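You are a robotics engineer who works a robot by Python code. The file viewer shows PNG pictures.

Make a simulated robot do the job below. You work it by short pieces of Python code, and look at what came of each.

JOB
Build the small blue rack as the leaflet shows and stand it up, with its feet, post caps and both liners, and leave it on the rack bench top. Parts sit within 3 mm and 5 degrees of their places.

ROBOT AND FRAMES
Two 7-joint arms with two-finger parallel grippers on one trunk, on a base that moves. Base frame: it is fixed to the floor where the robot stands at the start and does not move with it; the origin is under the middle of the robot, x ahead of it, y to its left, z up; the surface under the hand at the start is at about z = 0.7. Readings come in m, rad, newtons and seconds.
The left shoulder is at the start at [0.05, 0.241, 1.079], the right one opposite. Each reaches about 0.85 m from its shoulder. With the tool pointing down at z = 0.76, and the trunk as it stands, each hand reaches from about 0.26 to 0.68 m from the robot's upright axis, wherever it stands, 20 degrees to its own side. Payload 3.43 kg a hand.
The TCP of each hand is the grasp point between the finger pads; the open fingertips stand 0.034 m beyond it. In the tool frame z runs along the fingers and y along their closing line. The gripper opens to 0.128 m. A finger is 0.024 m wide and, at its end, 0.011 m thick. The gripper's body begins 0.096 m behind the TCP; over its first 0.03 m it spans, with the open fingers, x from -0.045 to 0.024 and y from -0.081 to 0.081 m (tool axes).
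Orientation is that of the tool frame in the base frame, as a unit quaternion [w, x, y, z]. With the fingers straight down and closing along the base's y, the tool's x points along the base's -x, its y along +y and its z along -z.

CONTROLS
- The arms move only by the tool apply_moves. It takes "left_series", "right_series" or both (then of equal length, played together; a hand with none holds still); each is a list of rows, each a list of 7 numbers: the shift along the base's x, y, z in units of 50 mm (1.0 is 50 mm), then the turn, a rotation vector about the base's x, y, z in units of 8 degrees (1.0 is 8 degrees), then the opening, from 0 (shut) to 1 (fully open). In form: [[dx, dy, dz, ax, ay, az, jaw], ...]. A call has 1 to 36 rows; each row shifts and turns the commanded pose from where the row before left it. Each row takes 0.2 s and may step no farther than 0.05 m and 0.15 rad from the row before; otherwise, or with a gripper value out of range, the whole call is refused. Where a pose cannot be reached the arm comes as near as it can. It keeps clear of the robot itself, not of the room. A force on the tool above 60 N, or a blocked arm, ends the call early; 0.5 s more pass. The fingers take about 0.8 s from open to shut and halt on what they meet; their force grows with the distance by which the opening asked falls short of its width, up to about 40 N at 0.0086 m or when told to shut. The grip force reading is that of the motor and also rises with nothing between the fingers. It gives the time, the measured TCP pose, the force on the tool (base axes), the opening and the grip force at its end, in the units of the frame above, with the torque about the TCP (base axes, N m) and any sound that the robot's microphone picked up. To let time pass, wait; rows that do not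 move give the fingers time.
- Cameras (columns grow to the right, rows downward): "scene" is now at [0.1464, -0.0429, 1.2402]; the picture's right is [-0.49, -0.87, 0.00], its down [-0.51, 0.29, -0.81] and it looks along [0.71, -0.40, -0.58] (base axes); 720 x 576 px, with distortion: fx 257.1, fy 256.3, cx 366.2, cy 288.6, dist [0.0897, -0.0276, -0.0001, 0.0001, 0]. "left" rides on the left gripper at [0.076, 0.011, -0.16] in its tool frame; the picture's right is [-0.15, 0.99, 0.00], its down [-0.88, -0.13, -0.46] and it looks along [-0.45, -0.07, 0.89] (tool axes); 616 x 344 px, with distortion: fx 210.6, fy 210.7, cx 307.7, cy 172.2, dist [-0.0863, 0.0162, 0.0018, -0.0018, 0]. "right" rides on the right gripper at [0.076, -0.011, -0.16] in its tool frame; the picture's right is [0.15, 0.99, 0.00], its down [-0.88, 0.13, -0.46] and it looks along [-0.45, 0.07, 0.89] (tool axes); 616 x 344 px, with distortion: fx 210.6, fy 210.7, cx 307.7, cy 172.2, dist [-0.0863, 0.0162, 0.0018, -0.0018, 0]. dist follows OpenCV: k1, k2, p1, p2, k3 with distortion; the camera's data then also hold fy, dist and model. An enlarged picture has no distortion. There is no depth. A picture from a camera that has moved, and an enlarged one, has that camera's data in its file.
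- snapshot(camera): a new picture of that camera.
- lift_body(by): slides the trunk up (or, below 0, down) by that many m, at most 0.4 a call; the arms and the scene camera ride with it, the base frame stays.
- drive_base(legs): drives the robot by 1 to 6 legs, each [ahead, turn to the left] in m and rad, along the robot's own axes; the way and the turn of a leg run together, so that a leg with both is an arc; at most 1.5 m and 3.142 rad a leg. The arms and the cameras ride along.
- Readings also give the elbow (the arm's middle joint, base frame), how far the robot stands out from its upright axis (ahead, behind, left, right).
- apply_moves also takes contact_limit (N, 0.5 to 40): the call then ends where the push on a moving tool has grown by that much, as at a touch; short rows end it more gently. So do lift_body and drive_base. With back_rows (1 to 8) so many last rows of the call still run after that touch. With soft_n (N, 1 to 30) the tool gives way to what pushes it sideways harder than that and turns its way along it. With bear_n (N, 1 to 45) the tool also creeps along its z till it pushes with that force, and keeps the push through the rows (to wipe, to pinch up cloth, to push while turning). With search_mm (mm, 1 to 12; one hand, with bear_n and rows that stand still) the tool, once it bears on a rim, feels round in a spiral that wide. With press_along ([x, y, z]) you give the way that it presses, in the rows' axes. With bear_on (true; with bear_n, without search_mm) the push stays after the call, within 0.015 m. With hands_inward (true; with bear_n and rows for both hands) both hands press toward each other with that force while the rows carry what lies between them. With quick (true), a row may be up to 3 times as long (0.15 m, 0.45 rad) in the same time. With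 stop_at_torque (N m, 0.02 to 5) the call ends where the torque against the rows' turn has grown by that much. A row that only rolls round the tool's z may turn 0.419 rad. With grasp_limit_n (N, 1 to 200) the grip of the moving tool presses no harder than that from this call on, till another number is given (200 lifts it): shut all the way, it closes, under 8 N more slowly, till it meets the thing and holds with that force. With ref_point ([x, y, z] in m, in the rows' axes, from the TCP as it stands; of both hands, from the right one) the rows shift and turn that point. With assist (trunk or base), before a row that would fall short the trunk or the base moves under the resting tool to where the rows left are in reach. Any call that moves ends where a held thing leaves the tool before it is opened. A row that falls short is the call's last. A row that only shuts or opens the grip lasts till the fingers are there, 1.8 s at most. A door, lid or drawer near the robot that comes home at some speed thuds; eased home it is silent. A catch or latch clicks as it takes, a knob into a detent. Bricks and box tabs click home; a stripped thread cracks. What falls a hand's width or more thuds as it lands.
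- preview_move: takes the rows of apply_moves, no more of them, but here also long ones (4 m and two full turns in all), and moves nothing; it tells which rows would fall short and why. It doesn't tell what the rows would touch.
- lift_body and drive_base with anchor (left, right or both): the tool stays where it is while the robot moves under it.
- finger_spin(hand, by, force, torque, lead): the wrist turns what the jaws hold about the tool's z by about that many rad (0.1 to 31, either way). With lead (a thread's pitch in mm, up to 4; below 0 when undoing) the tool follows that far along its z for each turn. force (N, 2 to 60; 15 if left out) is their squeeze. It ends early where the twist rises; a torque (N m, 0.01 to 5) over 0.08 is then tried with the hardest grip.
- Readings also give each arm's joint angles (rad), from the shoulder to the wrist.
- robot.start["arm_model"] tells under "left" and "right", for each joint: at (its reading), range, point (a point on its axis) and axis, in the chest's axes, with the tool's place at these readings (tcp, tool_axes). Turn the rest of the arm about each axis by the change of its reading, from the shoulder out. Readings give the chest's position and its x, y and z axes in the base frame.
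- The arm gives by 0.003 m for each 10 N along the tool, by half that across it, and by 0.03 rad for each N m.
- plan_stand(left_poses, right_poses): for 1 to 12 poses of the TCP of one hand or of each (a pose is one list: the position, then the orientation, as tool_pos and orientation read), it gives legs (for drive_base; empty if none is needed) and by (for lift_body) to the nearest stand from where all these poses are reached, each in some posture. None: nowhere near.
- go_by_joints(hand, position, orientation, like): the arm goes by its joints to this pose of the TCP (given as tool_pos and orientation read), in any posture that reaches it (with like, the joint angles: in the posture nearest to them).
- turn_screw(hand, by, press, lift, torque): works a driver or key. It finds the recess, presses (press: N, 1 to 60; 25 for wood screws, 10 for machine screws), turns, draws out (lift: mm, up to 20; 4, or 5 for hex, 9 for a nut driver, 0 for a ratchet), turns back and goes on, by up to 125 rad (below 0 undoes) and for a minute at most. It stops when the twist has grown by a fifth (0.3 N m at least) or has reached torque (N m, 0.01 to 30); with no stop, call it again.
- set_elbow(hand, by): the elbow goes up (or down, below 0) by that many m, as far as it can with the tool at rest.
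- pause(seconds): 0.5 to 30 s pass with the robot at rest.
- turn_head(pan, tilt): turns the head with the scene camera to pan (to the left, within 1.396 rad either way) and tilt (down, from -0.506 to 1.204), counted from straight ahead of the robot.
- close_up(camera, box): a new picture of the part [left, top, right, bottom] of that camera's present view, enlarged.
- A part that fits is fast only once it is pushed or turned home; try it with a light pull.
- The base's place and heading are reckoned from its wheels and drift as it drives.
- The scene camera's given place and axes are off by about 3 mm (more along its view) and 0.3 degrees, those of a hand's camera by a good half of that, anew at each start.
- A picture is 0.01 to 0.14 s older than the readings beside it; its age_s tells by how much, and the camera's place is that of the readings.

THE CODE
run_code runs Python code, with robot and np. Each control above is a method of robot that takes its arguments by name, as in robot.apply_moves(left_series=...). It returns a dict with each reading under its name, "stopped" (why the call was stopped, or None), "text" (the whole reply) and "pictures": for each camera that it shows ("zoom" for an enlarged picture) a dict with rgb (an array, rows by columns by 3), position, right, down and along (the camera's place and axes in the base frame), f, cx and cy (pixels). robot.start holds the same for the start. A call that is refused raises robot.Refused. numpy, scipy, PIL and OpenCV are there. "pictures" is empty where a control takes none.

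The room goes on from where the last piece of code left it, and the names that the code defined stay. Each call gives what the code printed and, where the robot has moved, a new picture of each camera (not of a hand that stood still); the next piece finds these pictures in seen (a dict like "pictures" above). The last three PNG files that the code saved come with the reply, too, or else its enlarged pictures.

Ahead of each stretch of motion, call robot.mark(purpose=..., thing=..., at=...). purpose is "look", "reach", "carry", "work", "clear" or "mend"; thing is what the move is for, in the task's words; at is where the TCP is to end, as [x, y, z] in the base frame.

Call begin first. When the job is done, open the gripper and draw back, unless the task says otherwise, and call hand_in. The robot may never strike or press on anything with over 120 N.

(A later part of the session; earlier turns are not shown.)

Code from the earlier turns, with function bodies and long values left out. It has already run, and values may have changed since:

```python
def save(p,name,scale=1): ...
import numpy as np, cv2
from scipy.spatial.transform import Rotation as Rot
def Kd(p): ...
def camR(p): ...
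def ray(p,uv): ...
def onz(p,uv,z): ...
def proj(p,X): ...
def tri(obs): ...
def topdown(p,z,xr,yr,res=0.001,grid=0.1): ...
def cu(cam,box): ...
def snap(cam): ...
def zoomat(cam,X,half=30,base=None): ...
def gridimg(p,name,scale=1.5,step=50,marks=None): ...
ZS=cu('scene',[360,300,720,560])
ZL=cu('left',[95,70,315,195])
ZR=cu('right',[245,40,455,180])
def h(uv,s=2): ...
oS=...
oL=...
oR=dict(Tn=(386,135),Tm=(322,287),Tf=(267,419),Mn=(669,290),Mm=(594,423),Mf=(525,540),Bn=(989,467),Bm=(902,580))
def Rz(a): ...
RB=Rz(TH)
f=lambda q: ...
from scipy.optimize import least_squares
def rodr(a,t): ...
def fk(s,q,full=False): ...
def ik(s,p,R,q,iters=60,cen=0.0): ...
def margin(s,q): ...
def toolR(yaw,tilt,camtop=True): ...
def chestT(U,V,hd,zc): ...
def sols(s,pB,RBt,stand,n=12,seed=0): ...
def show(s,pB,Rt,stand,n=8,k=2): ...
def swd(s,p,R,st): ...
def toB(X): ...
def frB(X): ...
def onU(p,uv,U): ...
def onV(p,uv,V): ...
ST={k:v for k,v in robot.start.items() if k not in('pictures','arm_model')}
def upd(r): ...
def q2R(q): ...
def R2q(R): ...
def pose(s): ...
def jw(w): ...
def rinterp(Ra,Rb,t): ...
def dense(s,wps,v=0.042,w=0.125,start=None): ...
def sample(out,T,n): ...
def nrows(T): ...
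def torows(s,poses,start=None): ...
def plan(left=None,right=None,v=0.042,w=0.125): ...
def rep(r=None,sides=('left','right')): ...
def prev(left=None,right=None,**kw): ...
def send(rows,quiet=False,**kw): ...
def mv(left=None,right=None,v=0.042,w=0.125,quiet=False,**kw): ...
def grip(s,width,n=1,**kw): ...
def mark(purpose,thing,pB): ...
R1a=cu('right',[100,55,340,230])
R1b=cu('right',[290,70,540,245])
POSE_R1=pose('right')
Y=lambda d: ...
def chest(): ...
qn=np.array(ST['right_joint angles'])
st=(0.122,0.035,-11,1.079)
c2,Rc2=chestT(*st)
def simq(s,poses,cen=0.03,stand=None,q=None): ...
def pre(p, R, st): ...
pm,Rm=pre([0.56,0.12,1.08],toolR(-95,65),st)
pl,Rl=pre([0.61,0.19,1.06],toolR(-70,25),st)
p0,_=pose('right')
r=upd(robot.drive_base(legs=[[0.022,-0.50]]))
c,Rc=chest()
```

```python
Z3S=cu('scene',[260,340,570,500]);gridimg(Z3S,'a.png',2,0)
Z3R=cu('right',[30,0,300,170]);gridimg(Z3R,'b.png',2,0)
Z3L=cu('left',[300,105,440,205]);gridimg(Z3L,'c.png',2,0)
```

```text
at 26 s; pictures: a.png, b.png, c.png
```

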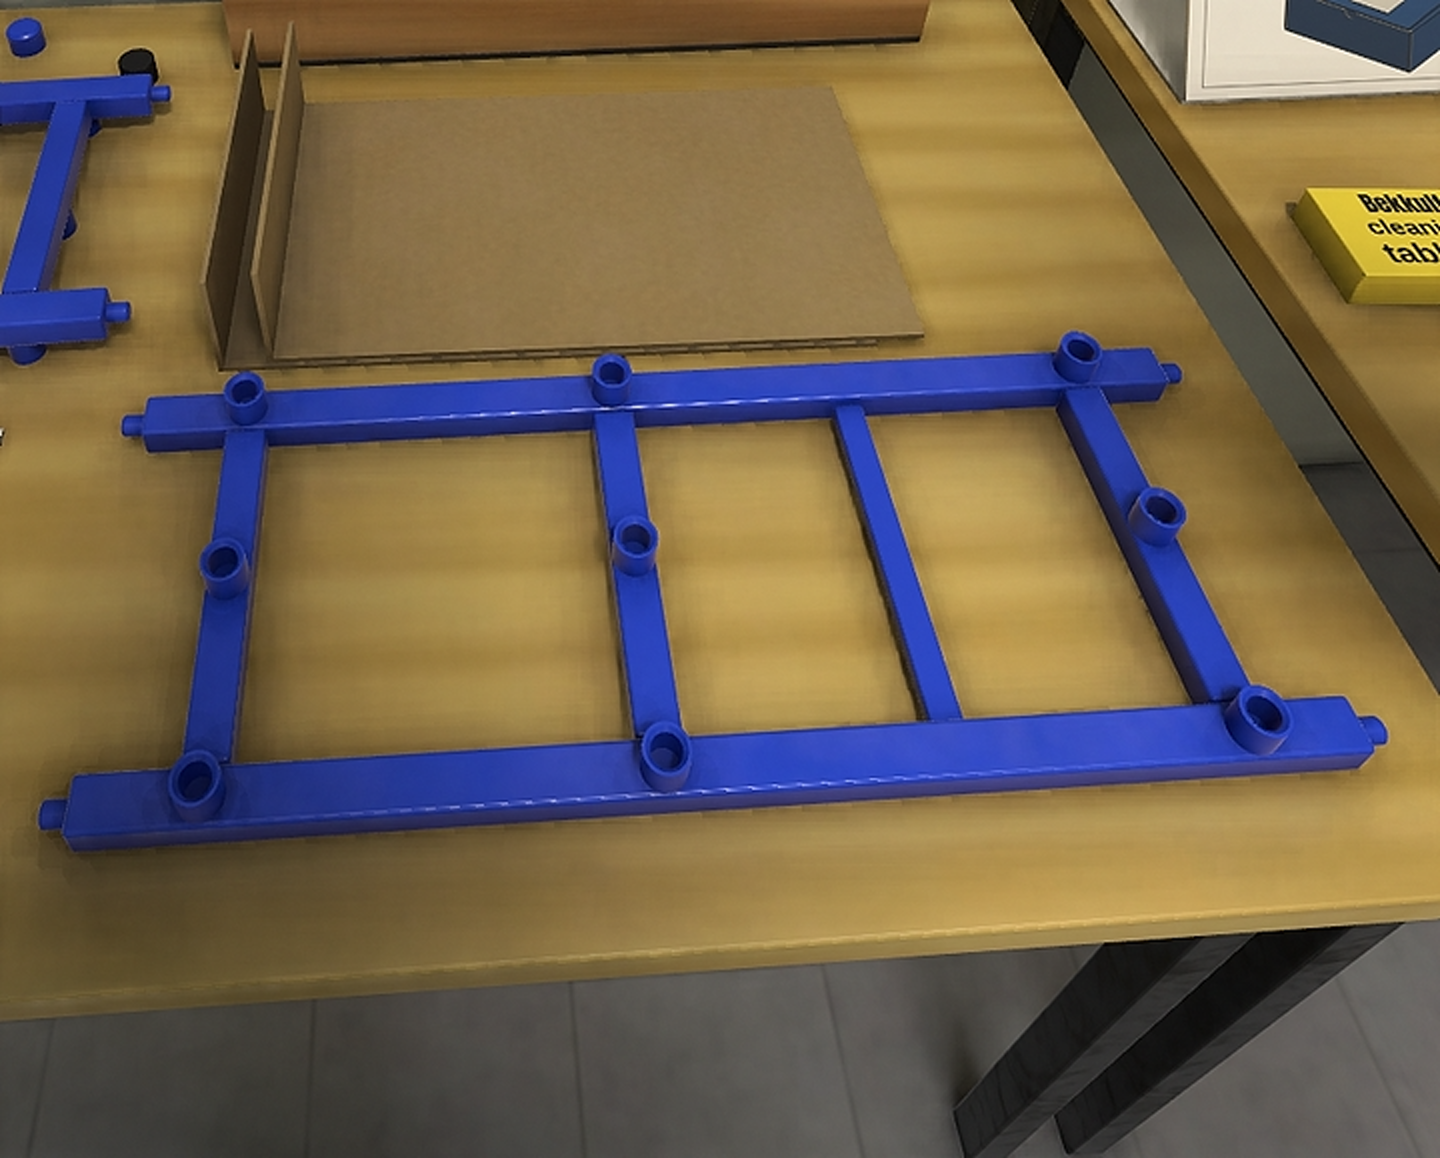

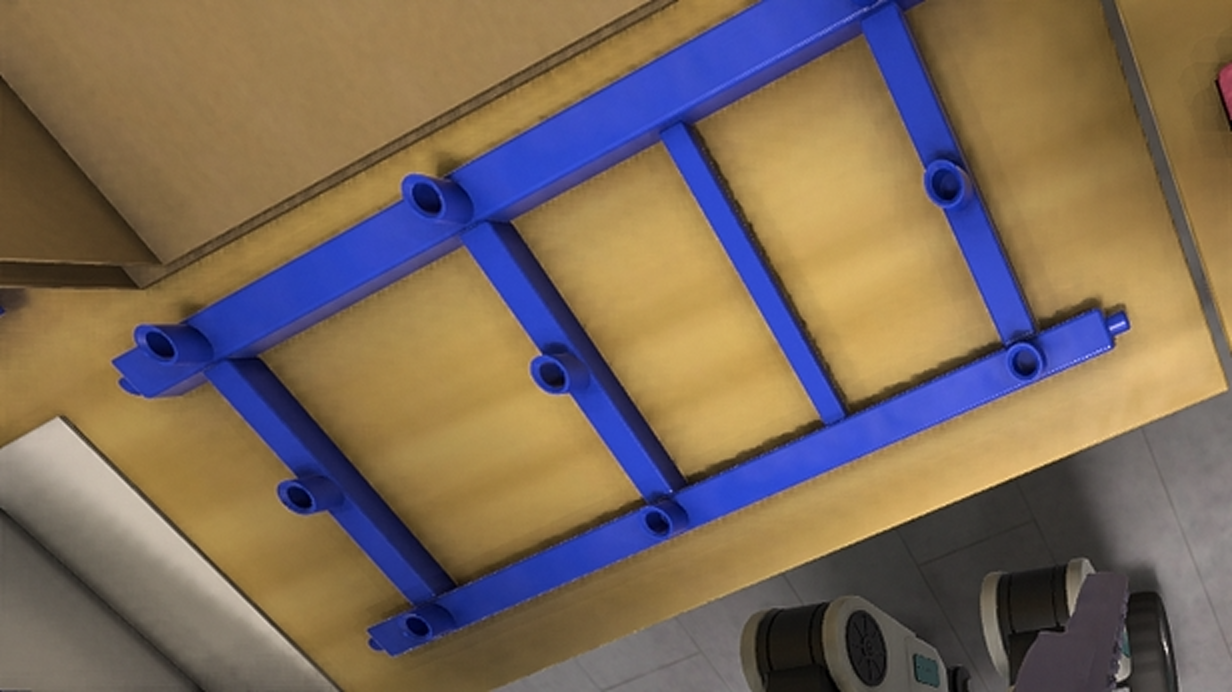

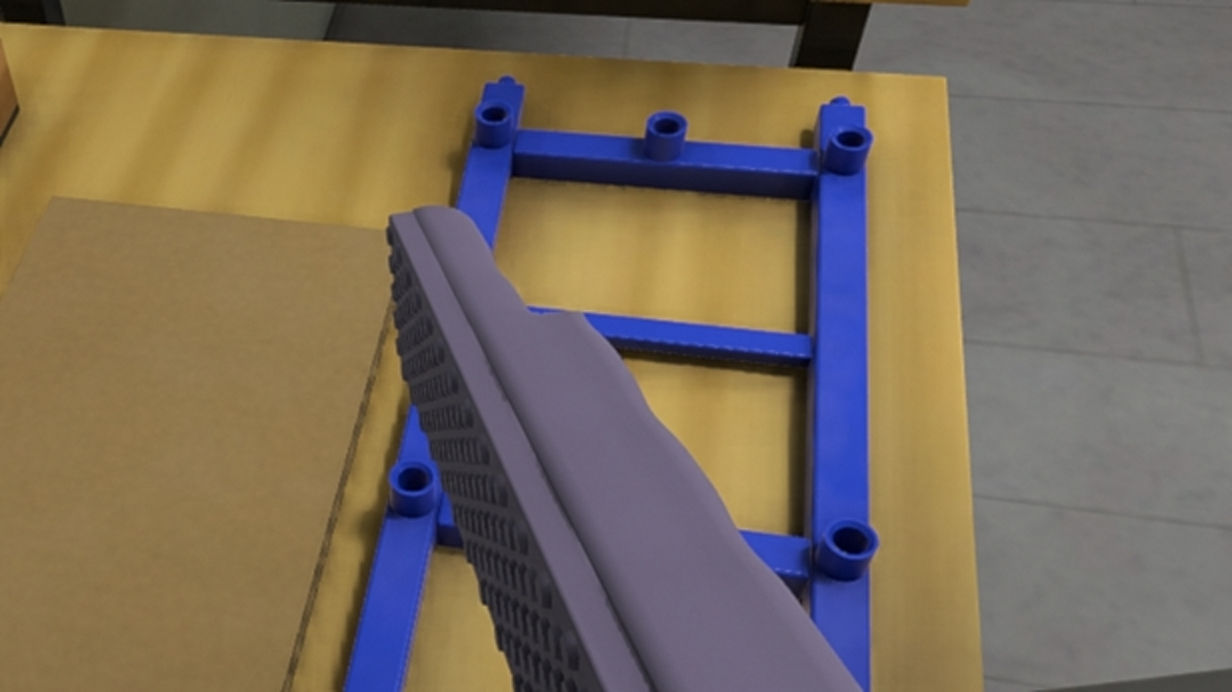

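```python
Z3S2=cu('scene',[290,155,490,310]);gridimg(Z3S2,'a.png',2,0)
Z3L2=cu('left',[70,0,310,200]);gridimg(Z3L2,'b.png',2,0)
Z3S3=cu('scene',[190,210,290,290]);gridimg(Z3S3,'c.png',1.5,0)
POSE_L3=pose('left')
```

```text
at 26 s; pictures: a.png, b.png, c.png
```

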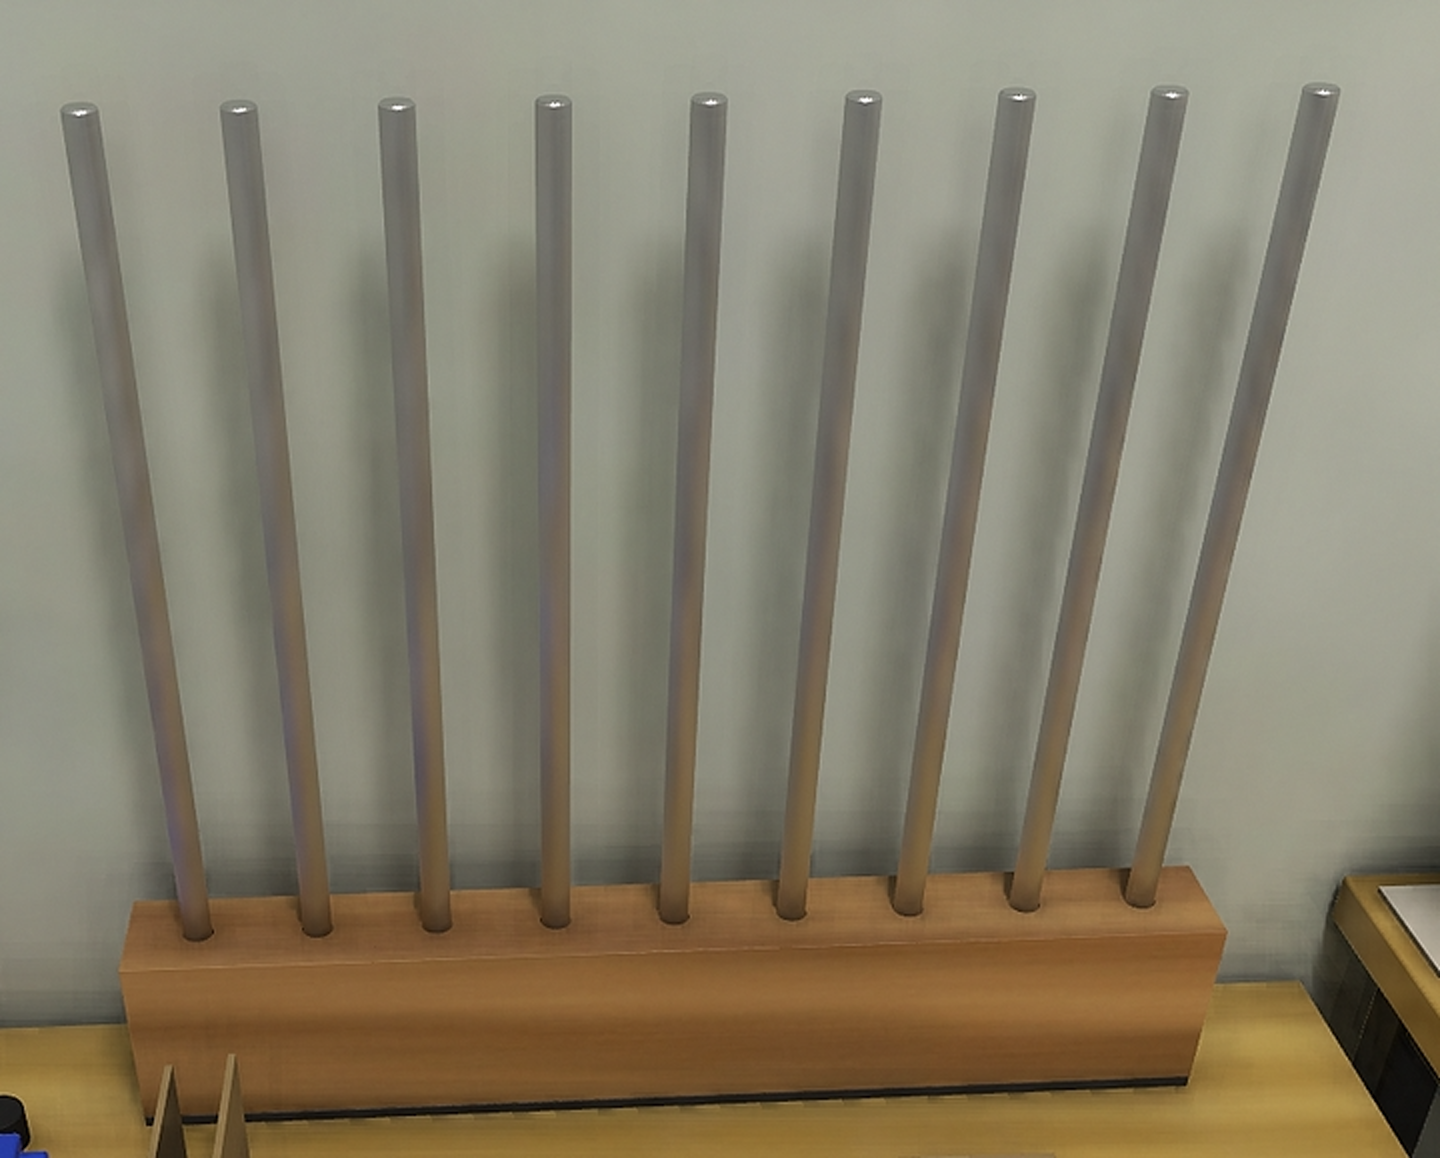

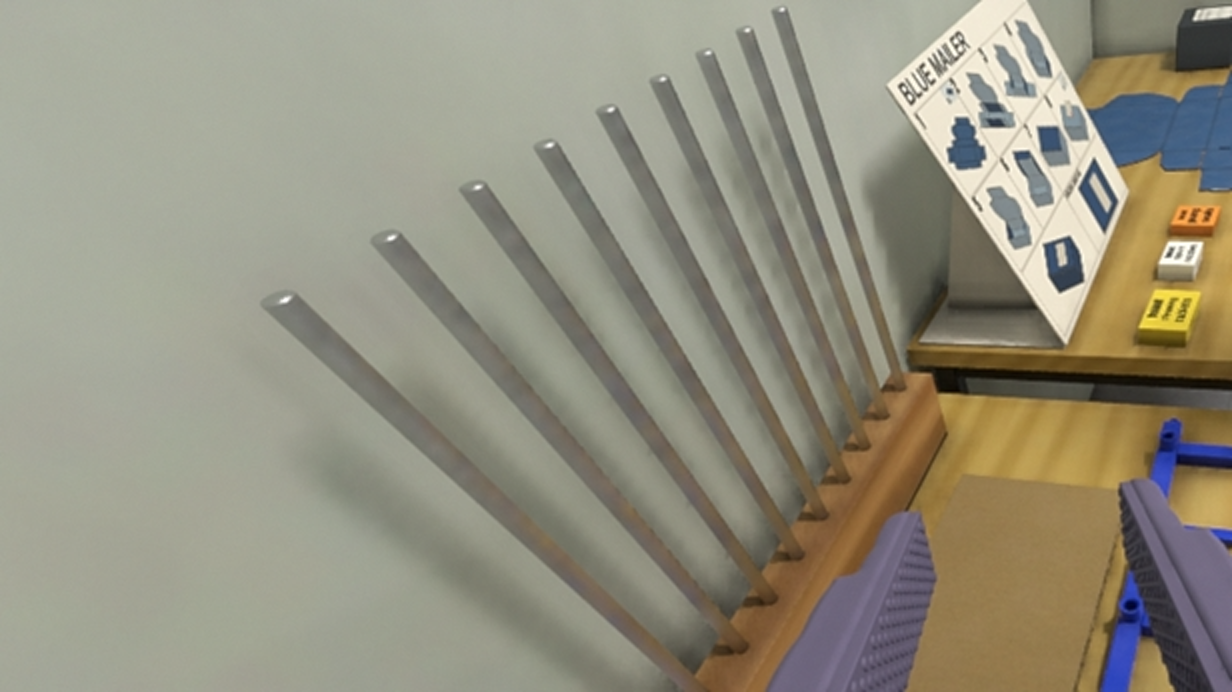

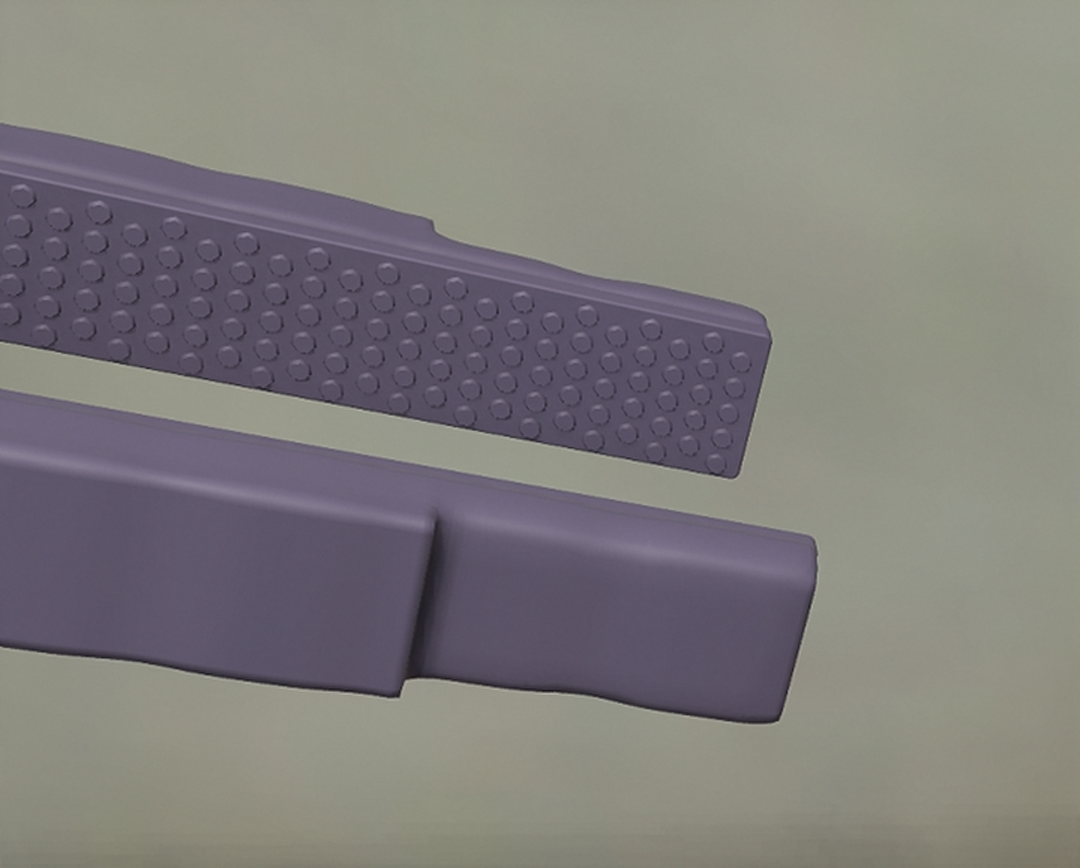

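```python
def corr(p,d):
    R=camR(p);q=dict(p);q['position']=np.array(p['position'])+d[:3]@R
    R2=Rot.from_rotvec(d[3:]).as_matrix()@R
    q['right'],q['down'],q['along']=R2;return q
def skp(k,fr,dim):
    w,a,b,zs=dim;loc=np.array([{'n':-w,'m':0,'f':w}[k[1]],{'B':-a,'M':0,'T':b}[k[0]]*fr[3],0])
    return np.array([fr[0],fr[1],zs])+Rz(fr[2])@loc
OB=[]
for k,v in oS.items():OB.append(('scene',ZS,h(v),('s0',k),1))
for k,v in oL.items():OB.append(('left',ZL,h(v),('s0',k),1))
for k,v in oR.items():OB.append(('right',ZR,h(v),('s0',k),1))
for k,v in dict(Tn=(361,119),Tm=(416,396),Mn=(1002,217),Mm=(960,470)).items():OB.append(('right',R1a,h(v),('s0',k),1))
for k,v in dict(Mn=(217,163),Mm=(177,410),Bn=(938,276),Bm=(803,491)).items():OB.append(('right',R1b,h(v),('s0',k),1))
for k,v in dict(Tn=(195,774),Tm=(223,557),Tf=(244,388),Mn=(665,744),Mm=(635,534),Mf=(611,370),Bn=(1265,710),Bm=(1162,506),Bf=(1080,348)).items():OB.append(('scene',Z3S,h(v),('s1',k),1))
for k,v in dict(Tf=(158,343),Tm=(298,495),Tn=(418,625),Mf=(425,197),Mm=(551,373),Mn=(658,520),Bm=(946,184),Bn=(1025,361)).items():OB.append(('right',Z3R,h(v),('s1',k),1))
for k,v in dict(Bf=(494,114),Bm=(666,126),Bn=(850,139),Mf=(412,479),Mn=(849,541)).items():OB.append(('left',Z3L,h(v),('s1',k),1))
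for i,v in enumerate([(79,108),(238,105),(397,103),(553,101),(709,99),(864,96),(1017,94),(1169,92),(1321,89)]):OB.append(('scene',Z3S2,h(v),('rod',i),1))
for i,v in enumerate([(279,299),(387,236),(473,187),(546,145),(609,109),(660,78),(706,52),(745,30),(781,10)]):OB.append(('left',Z3L2,h(v),('rod',i),1))
def tp(P,x): return P[0]+P[1]@np.array(x)
yy=0.0597/2
for v,x in (((773,338),(0.012,-1)),((738,480),(-0.012,-1)),((816,537),(0.012,1))):OB.append(('scene',Z3S3,h(v,1.5),('fin',POSE_L3,x,yy),0.4))
OB.append(('left',Z3L,h((389,216)),('fin',POSE_L3,(0.012,1),yy),0.4))
OB.append(('left',Z3L2,h((920,514)),('fin',POSE_L3,(0.012,-1),yy),0.4))
OB.append(('right',R1a,h((878,341)),('fin',POSE_R1,(0.012,-1),0.02505),0.4))
OB.append(('right',R1a,h((1075,369)),('fin',POSE_R1,(0.012,1),0.02505),0.4))
CI={'scene':0,'left':6,'right':12}
def unpack(x): return x[18:21],x[21:24],x[24:28],x[28],x[29:47].reshape(9,2),x[47]
def resid(x,raw=False):
    f0,f1,dim,zr,rods,st_=unpack(x);out=[]
    for cam,p,uv,key,wt in OB:
        if key[0]=='s0':X=skp(key[1],list(f0)+[-1],dim)
        elif key[0]=='s1':X=skp(key[1],list(f1)+[1],dim)
        elif key[0]=='rod':X=np.r_[rods[key[1]],zr]
        else:X=tp(key[1],[key[2][0],key[2][1]*(key[3]+st_),0.034])
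        out.append((proj(corr(p,x[CI[cam]:CI[cam]+6]),frB(X))-uv)*wt/0.6)
    if raw:return np.array(out)*0.6
    pr=np.r_[x[:3]/0.003,x[3:6]/0.005,x[6:9]/0.0017,x[9:12]/0.003,x[12:15]/0.0017,x[15:18]/0.003,(st_-0.001)/0.001]
    return np.r_[np.ravel(out),pr]
x0=np.r_[np.zeros(18),0.533,-0.093,0,0.545,-0.05,0,0.082,0.23,0.175,0.732,1.1,np.c_[np.full(9,0.922),0.131-0.05*np.arange(9)].ravel(),0.001]
sol=least_squares(resid,x0,x_scale=0.001);x=sol.x
print('rms',np.sqrt((resid(x,True)**2).mean()),np.abs(resid(x,True)).max())
for c_ in CI:print(c_,x[CI[c_]:CI[c_]+3]*1000,np.degrees(x[CI[c_]+3:CI[c_]+6]))
print(*unpack(x),sep='\n')
print(resid(x,True)[-7:])
CC={c_:x[CI[c_]:CI[c_]+6].copy() for c_ in CI}
```

```text
rms 0.4622653485154896 1.759647469094489
scene [-2.5286 -0.1156 -9.8922] [ 0.056   0.2647 -0.0066]
left [0.1922 1.7528 2.0627] [0.0688 0.0313 0.152 ]
right [-2.4161  1.2     1.6162] [ 0.104  -0.4232  0.1228]
[ 0.5347 -0.0922  0.0041]
[ 0.5435 -0.0534 -0.0009]
[0.0822 0.2313 0.1759 0.7319]
1.1053603985048377
[[ 0.9189  0.1329]
 [ 0.9187  0.0826]
 [ 0.9195  0.0323]
 [ 0.919  -0.0176]
 [ 0.9179 -0.0678]
 [ 0.919  -0.1182]
 [ 0.9183 -0.168 ]
 [ 0.9184 -0.2179]
 [ 0.9181 -0.2681]]
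0.0011136908181721844
[[ 0.1329 -0.3737]
 [-0.076  -0.0159]
 [-0.2985 -0.1296]
 [ 0.0014  0.3643]
 [ 0.034  -0.1997]
 [ 0.4011 -1.2317]
 [ 0.3444 -1.0978]]
at 26 s; pictures: none, as the robot has not moved
```

```python
def cu(cam,box): return corr(robot.close_up(camera=cam,box=[int(b) for b in box])['pictures']['zoom'],CC[cam])
def snap(cam): return corr(robot.snapshot(camera=cam)['pictures'][cam],CC[cam])
DIM=np.array([0.082,0.231,0.1756,0.732]);FA=[0.5435,-0.0534,-0.0009,1]
RODS=np.c_[np.full(9,0.9185),0.1325-0.05005*np.arange(9)]
c,Rc=chest();q1=np.array(ST['right_joint angles'])
tgt=np.array([0.80,-0.268,1.05]);Rt=toolR(0,20)
q,e=ik('right',Rc.T@(tgt-c),Rc.T@Rt,[1.74,0.62,-1.74,1.43,0.67,-0.66,-1.97]);print(q,e)
for t in np.linspace(0,1,9):
    p,R,P,A=fk('right',q1+(q-q1)*t,True);print((Rc@p+c).round(2),(Rc@R)[:,2].round(2),(Rc@P[3]+c).round(2))
mark('reach','rod',[0.9185,-0.268,1.03])
try:
    r=upd(robot.go_by_joints(hand='right',position=list(map(float,frB(tgt))),orientation=list(map(float,R2q(RB@Rt))),like=list(map(float,q))));rep(r,['right'])
except robot.Refused as e: print('refused',e)
```

```text
[ 1.7908  0.6721 -1.7284  1.5562  0.69   -0.7278 -1.9625] 1.0495655566360969e-11
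[ 0.38 -0.34  1.  ] [-0. -0. -1.] [ 0.12 -0.49  1.22]
[ 0.42 -0.41  0.99] [ 0.22  0.04 -0.98] [ 0.08 -0.51  1.17]
[ 0.45 -0.46  0.97] [ 0.39  0.05 -0.92] [ 0.07 -0.52  1.12]
[ 0.5  -0.48  0.95] [ 0.52  0.05 -0.85] [ 0.08 -0.52  1.07]
[ 0.56 -0.47  0.93] [ 0.62  0.05 -0.78] [ 0.12 -0.52  1.03]
[ 0.63 -0.44  0.92] [ 0.7   0.04 -0.71] [ 0.18 -0.51  1.02]
[ 0.7  -0.38  0.95] [ 0.78  0.02 -0.62] [ 0.24 -0.5   1.04]
[ 0.76 -0.32  0.99] [ 0.87  0.   -0.5 ] [ 0.29 -0.47  1.07]
[ 0.8  -0.27  1.05] [ 0.94 -0.   -0.34] [ 0.33 -0.44  1.13]
t=30.9 stopped: None [] chest z 1.079
  right p [ 0.801  -0.2672  1.0498] z [ 0.939  0.001 -0.344] y [ 0.003 -1.     0.003] F [-0.3 -0.6 -0.3] M [ 0.02 -0.02  0.02] w 0.0364 gf 0.0 
      q [ 1.77  0.67 -1.69  1.56  0.69 -0.74 -2.  ] elb [ 0.33 -0.44  1.12]
at 31 s; pictures: scene, right
```

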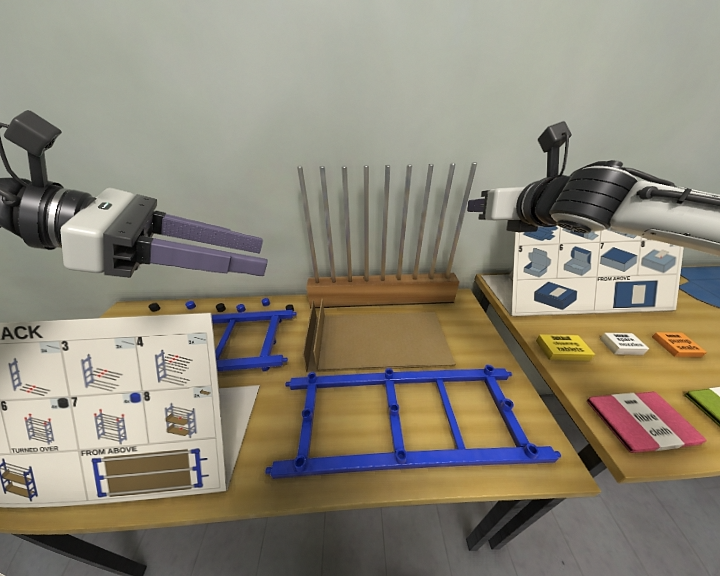

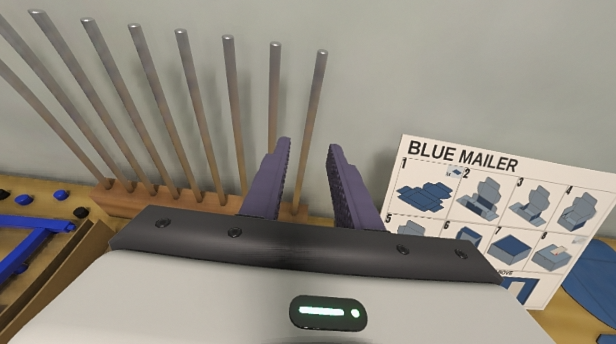

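```python
z=cu('right',[190,15,400,225]);gridimg(z,'a.png',2,0,marks=[frB([*RODS[i],zz]) for i in (5,6,7,8) for zz in (1.105,0.785)])
def SKP(k): return skp(k,FA,DIM)
Rg=toolR(0,20);g=np.r_[RODS[8],1.03]
for k,yaw in (('Bn',70),('Bm',55),('Bf',40)):
    s_=SKP(k);Rp=toolR(yaw,20)
    wp=[dict(p=g-Rg[:,2]*0.05,R=Rg),dict(p=g,r=0),dict(p=g+[0,0,0.11],r=0.02),dict(p=[s_[0]+0.03,s_[1],1.13],R=Rp),dict(p=[s_[0],s_[1],1.04])]
    prev(right=wp);rows,P=plan(right=wp);Q,E=simq('right',P['right']);print(Q[-1].round(2),E.max())
```

```text
20 rows: right hand would fall short: row 10, 11, 12, 13, 14, 15, 16, 17 (row 10: joint 7 at its end (1 is at the shoulder); short by 0.023 m and 0.07 rad; another posture of the arm reaches the last pose; with assist the robot looks for a place from which the rows are in reach)
[ 0.76  0.45  0.44  2.22  1.93 -2.01 -3.  ] 0.28127366565006395
18 rows: right hand would fall short: row 10, 11, 12, 13, 14, 15 (row 10: joint 7 at its end (1 is at the shoulder); short by 0.016 m and 0.052 rad; another posture of the arm reaches the last pose; with assist the robot looks for a place from which the rows are in reach)
[ 0.08  1.31  0.08  1.99  1.69 -0.72 -3.  ] 0.3020442296095267
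16 rows: right hand would fall short: row 10, 11, 12, 13 (row 10: joint 7 at its end (1 is at the shoulder); short by 0.005 m and 0.017 rad; another posture of the arm reaches the last pose; with assist the robot looks for a place from which the rows are in reach)
[ 1.97  1.29 -1.9   2.07  1.53 -0.33 -3.  ] 0.102718624639852
at 31 s; pictures: scene, a.png
```

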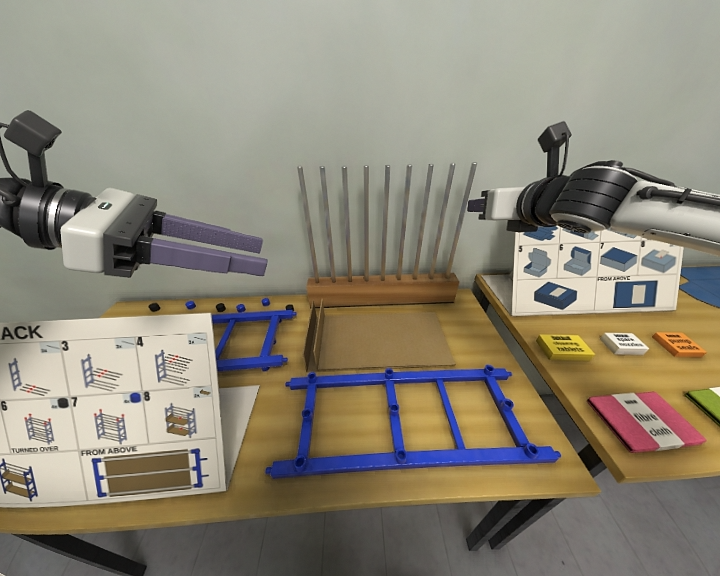

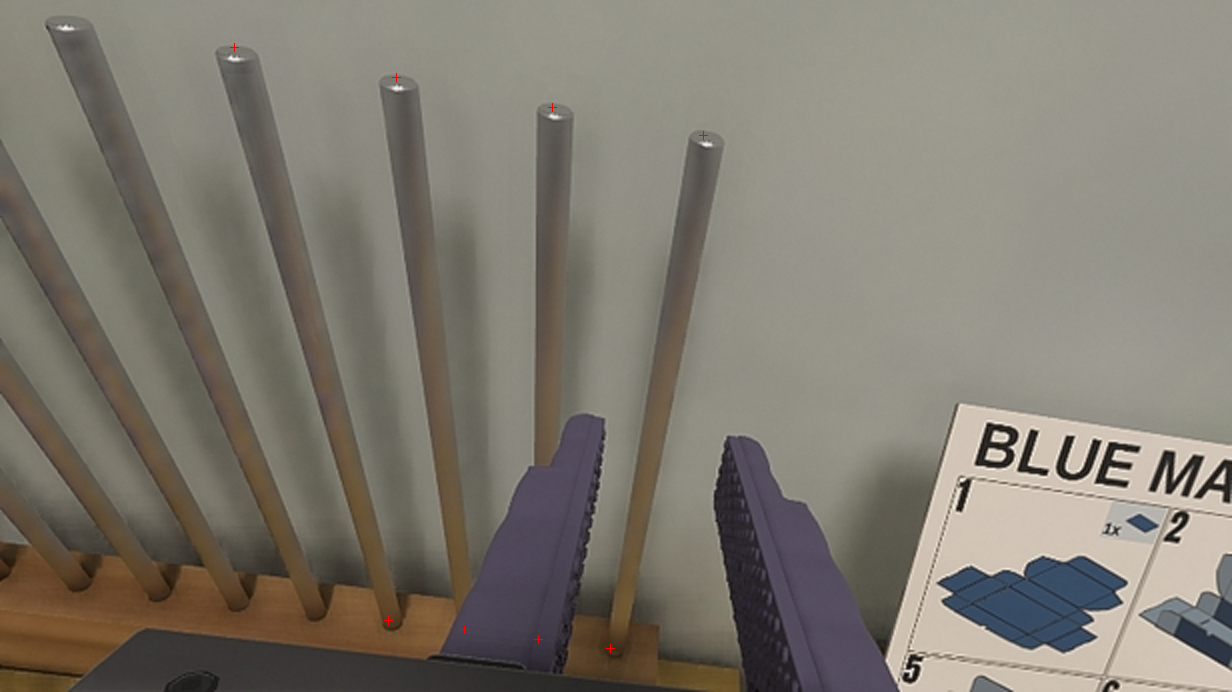

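```python
def ikB(s,p,R,q,cen=0.0,stand=None,it=80):
    c,Rc=stand or chest();return ik(s,Rc.T@(np.array(p)-c),Rc.T@R,q,it,cen)
def fkB(s,q,stand=None):
    c,Rc=stand or chest();p,R,P,A=fk(s,q,True);return Rc@p+c,Rc@R,P@Rc.T+c
tipl=Rg.T@np.array([0,0,-0.325])
wp=[dict(p=g-Rg[:,2]*0.05,R=Rg),dict(p=g,r=0),dict(p=g+[0,0,0.11],r=0.02),dict(p=g+[-0.09,0,0.115])]
prev(right=wp);rows,P=plan(right=wp);Q,E=simq('right',P['right']);qa=Q[-1];print(qa.round(2))
s_=SKP('Bn');Rp=toolR(70,20)
qb,e=ikB('right',[s_[0],s_[1],1.09],Rp,[1.7,1.7,-1.5,2.2,-1.2,0.9,-0.37],0.1);print(qb.round(2),e)
for t in np.linspace(0,1,9):
    p,R,P=fkB('right',qa+(qb-qa)*t);print(p.round(2),'tip',(p+R@tipl).round(2),'elb',P[3].round(2))
for p in ([0.9185,-0.218,1.03],[0.9185,-0.218,1.14],[0.80,-0.22,1.14]):
    q,e=ikB('right',p,toolR(5,20),[1.6,0.6,-1.5,1.3,-2.45,0.74,1.14],0.2);print(q.round(2),e,fkB('right',q)[2][3].round(2))
```

```text
10 rows: every row is in reach
[ 1.96  0.54 -1.73  1.3   1.05 -0.72 -2.24]
[ 1.61  1.5  -1.31  1.87 -0.42  1.21 -1.1 ] 2.7516626879801715e-16
[ 0.83 -0.27  1.15] tip [ 0.83 -0.27  0.82] elb [ 0.34 -0.41  1.18]
[ 0.82 -0.28  1.19] tip [ 0.89 -0.24  0.87] elb [ 0.32 -0.43  1.16]
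[ 0.8  -0.28  1.22] tip [ 0.92 -0.21  0.93] elb [ 0.3  -0.46  1.15]
[ 0.76 -0.28  1.24] tip [ 0.9  -0.18  0.97] elb [ 0.27 -0.48  1.13]
[ 0.7  -0.28  1.25] tip [ 0.85 -0.16  0.99] elb [ 0.24 -0.5   1.12]
[ 0.65 -0.27  1.24] tip [ 0.78 -0.15  0.96] elb [ 0.21 -0.51  1.11]
[ 0.58 -0.26  1.2 ] tip [ 0.68 -0.16  0.91] elb [ 0.17 -0.52  1.1 ]
[ 0.52 -0.27  1.15] tip [ 0.58 -0.2   0.84] elb [ 0.14 -0.52  1.09]
[ 0.46 -0.28  1.09] tip [ 0.46 -0.28  0.77] elb [ 0.1  -0.52  1.09]
[ 1.65  0.23 -1.63  0.81 -2.11  0.46  0.67] 4.550828043568657e-16 [ 0.41 -0.33  1.1 ]
[ 1.81  0.15 -1.55  0.62 -1.8   0.6   0.34] 4.685104553066003e-16 [ 0.41 -0.3   1.15]
[ 1.85  0.58 -1.53  1.47 -2.2   0.84  0.89] 3.544948673767186e-16 [ 0.35 -0.42  1.15]
at 31 s; pictures: scene
```

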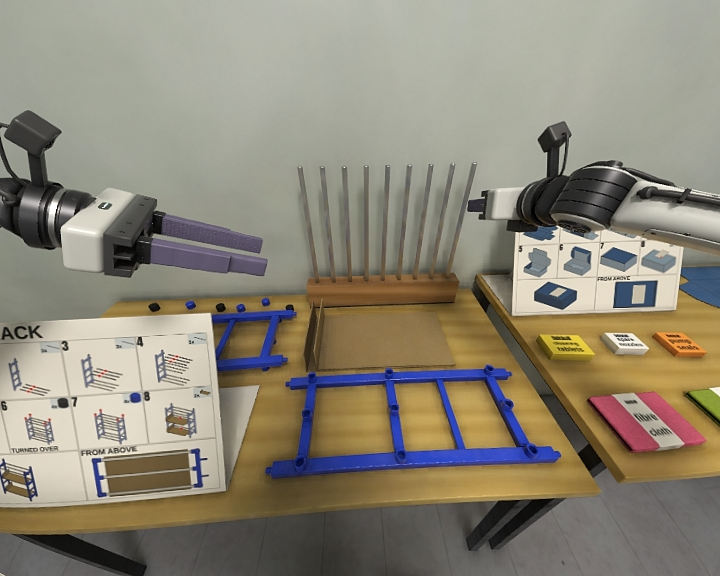

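```python
def pv(left=None,right=None,**kw):
    rows,P=plan(left,right,**kw);n=len(next(iter(rows.values())))
    if n>36:
        k=int(np.ceil(n/36));rows={s+'_series':torows(s,P[s][k-1::k]+[P[s][-1]][:n%k]) for s in P}
    t=robot.preview_move(**rows)['text'];return 'ok' if t.startswith('every row') else t.split('fall short:')[1][:110]
for tilt in (0,4,8,12):
  for zc in (1.09,1.11,1.13,1.15):
    Rg=toolR(0,tilt);Rp=toolR(70,tilt)
    wp=[dict(p=g-Rg[:,2]*0.05,R=Rg),dict(p=g,r=0),dict(p=g+[0,0,0.11],r=0.02),dict(p=[0.78,-0.27,zc],R=toolR(15,tilt)),dict(p=[0.6,-0.28,zc],R=toolR(45,tilt)),dict(p=[s_[0],s_[1],1.075],R=Rp)]
    print(tilt,zc,pv(right=wp))
```

```text
0 1.09 ok
0 1.11 ok
0 1.13 ok
0 1.15 ok
4 1.09 ok
4 1.11 ok
4 1.13 ok
4 1.15 ok
8 1.09 ok
8 1.11 ok
8 1.13 ok
8 1.15 ok
12 1.09 ok
12 1.11 ok
12 1.13 ok
12 1.15 ok
at 31 s; pictures: scene
```

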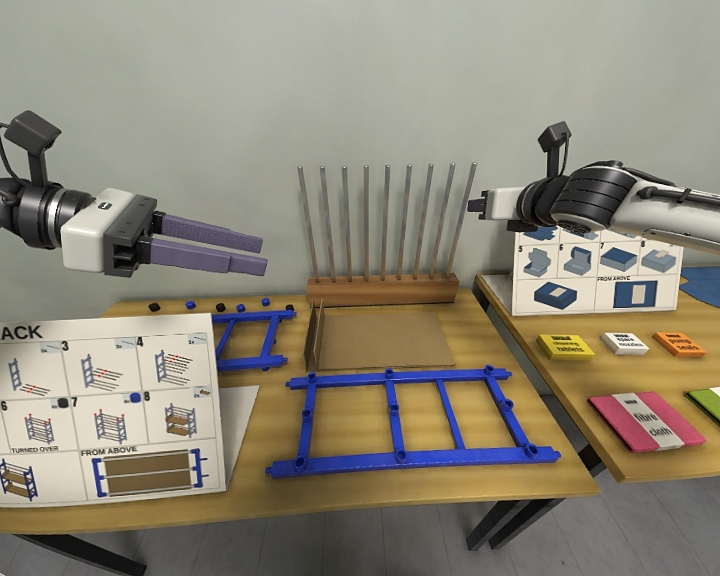

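```python
RODS[:,1]-=0.0004
Rg=toolR(0,8);g=np.r_[RODS[8],1.03]
mark('reach','rod',g)
r=mv(right=[dict(p=g-Rg[:,2]*0.06,R=Rg,j=jw(0.032)),dict(p=g,v=0.03)])
r=grip('right',0)
```

```text
t=32.6 stopped: None ["right joints allow a turn about the tool's z of: [4.538, -2.443]"] chest z 1.079
  right p [ 0.9187 -0.2692  1.0305] z [ 0.99  -0.001 -0.141] y [-0.001 -1.    -0.004] F [ 0.3  0.3 -0.7] M [-0.01 -0.01 -0.05] w 0.0324 gf 0.1 
      q [ 1.56  0.34 -1.61  0.9   0.31 -0.37 -1.82] elb [ 0.4  -0.36  1.08]
t=33.3 stopped: None ["right joints allow a turn about the tool's z of: [4.538, -2.443]"] chest z 1.079
  right p [ 0.9196 -0.2696  1.0307] z [ 0.99  -0.002 -0.141] y [-0.003 -1.    -0.005] F [0.4 0.  0.2] M [ 0.02  0.04 -0.03] w 0.0106 gf 40.1 
      q [ 1.56  0.34 -1.61  0.9   0.31 -0.37 -1.82] elb [ 0.4  -0.36  1.08]
at 33 s; pictures: scene, right
```

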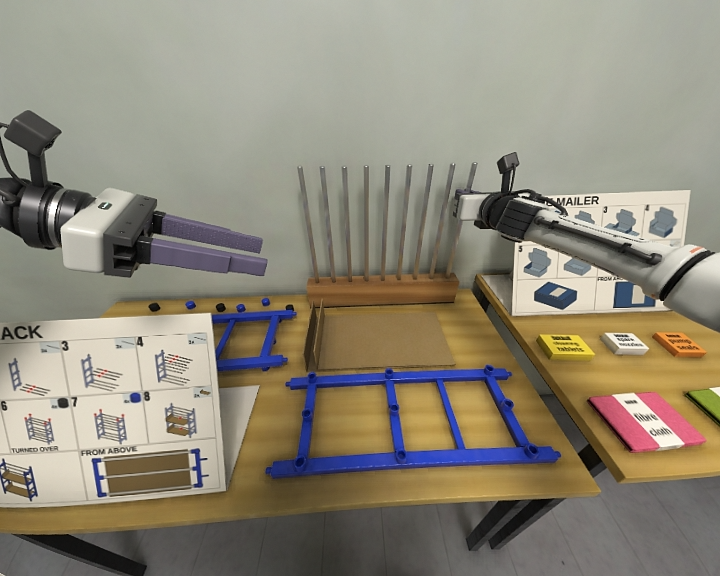

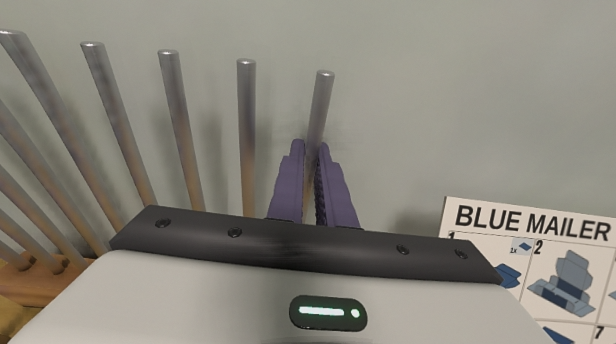

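```python
p0,R0_=pose('right');s_=SKP('Bn');Rp=toolR(70,8)
wp=[dict(p=p0+[0,0,0.11],R=Rg,r=0.018,v=0.03),dict(p=[0.78,-0.27,1.125],R=toolR(15,8)),dict(p=[0.58,-0.28,1.11],R=toolR(50,8)),dict(p=[s_[0],s_[1],1.10],R=Rp,r=0.025),dict(p=[s_[0],s_[1],1.068],v=0.02)]
if prev(right=wp):
    mark('carry','rod',[s_[0],s_[1],1.04]);r=mv(right=wp)
    X=frB(s_+[0,0,0.012])
    HS=zoomat('scene',X,48);HL=zoomat('left',X,29)
    gridimg(HS,'a.png',1.5,0,marks=[frB(s_)]);gridimg(HL,'b.png',2,0,marks=[frB(s_)])
```

```text
18 rows: every row is in reach
t=37.3 stopped: None ["right joints allow a turn about the tool's z of: [4.363, -1.571]"] chest z 1.081
  right p [ 0.4572 -0.2824  1.0673] z [ 0.338  0.931 -0.134] y [ 0.94  -0.342 -0.003] F [-0.6 -0.7 -1. ] M [-0.03  0.01  0.03] w 0.0105 gf 40.5 
      q [ 2.48  1.57 -2.41  1.9  -0.16  1.11 -1.44] elb [ 0.08 -0.52  1.08]
at 37 s; pictures: scene, right, a.png, b.png
```

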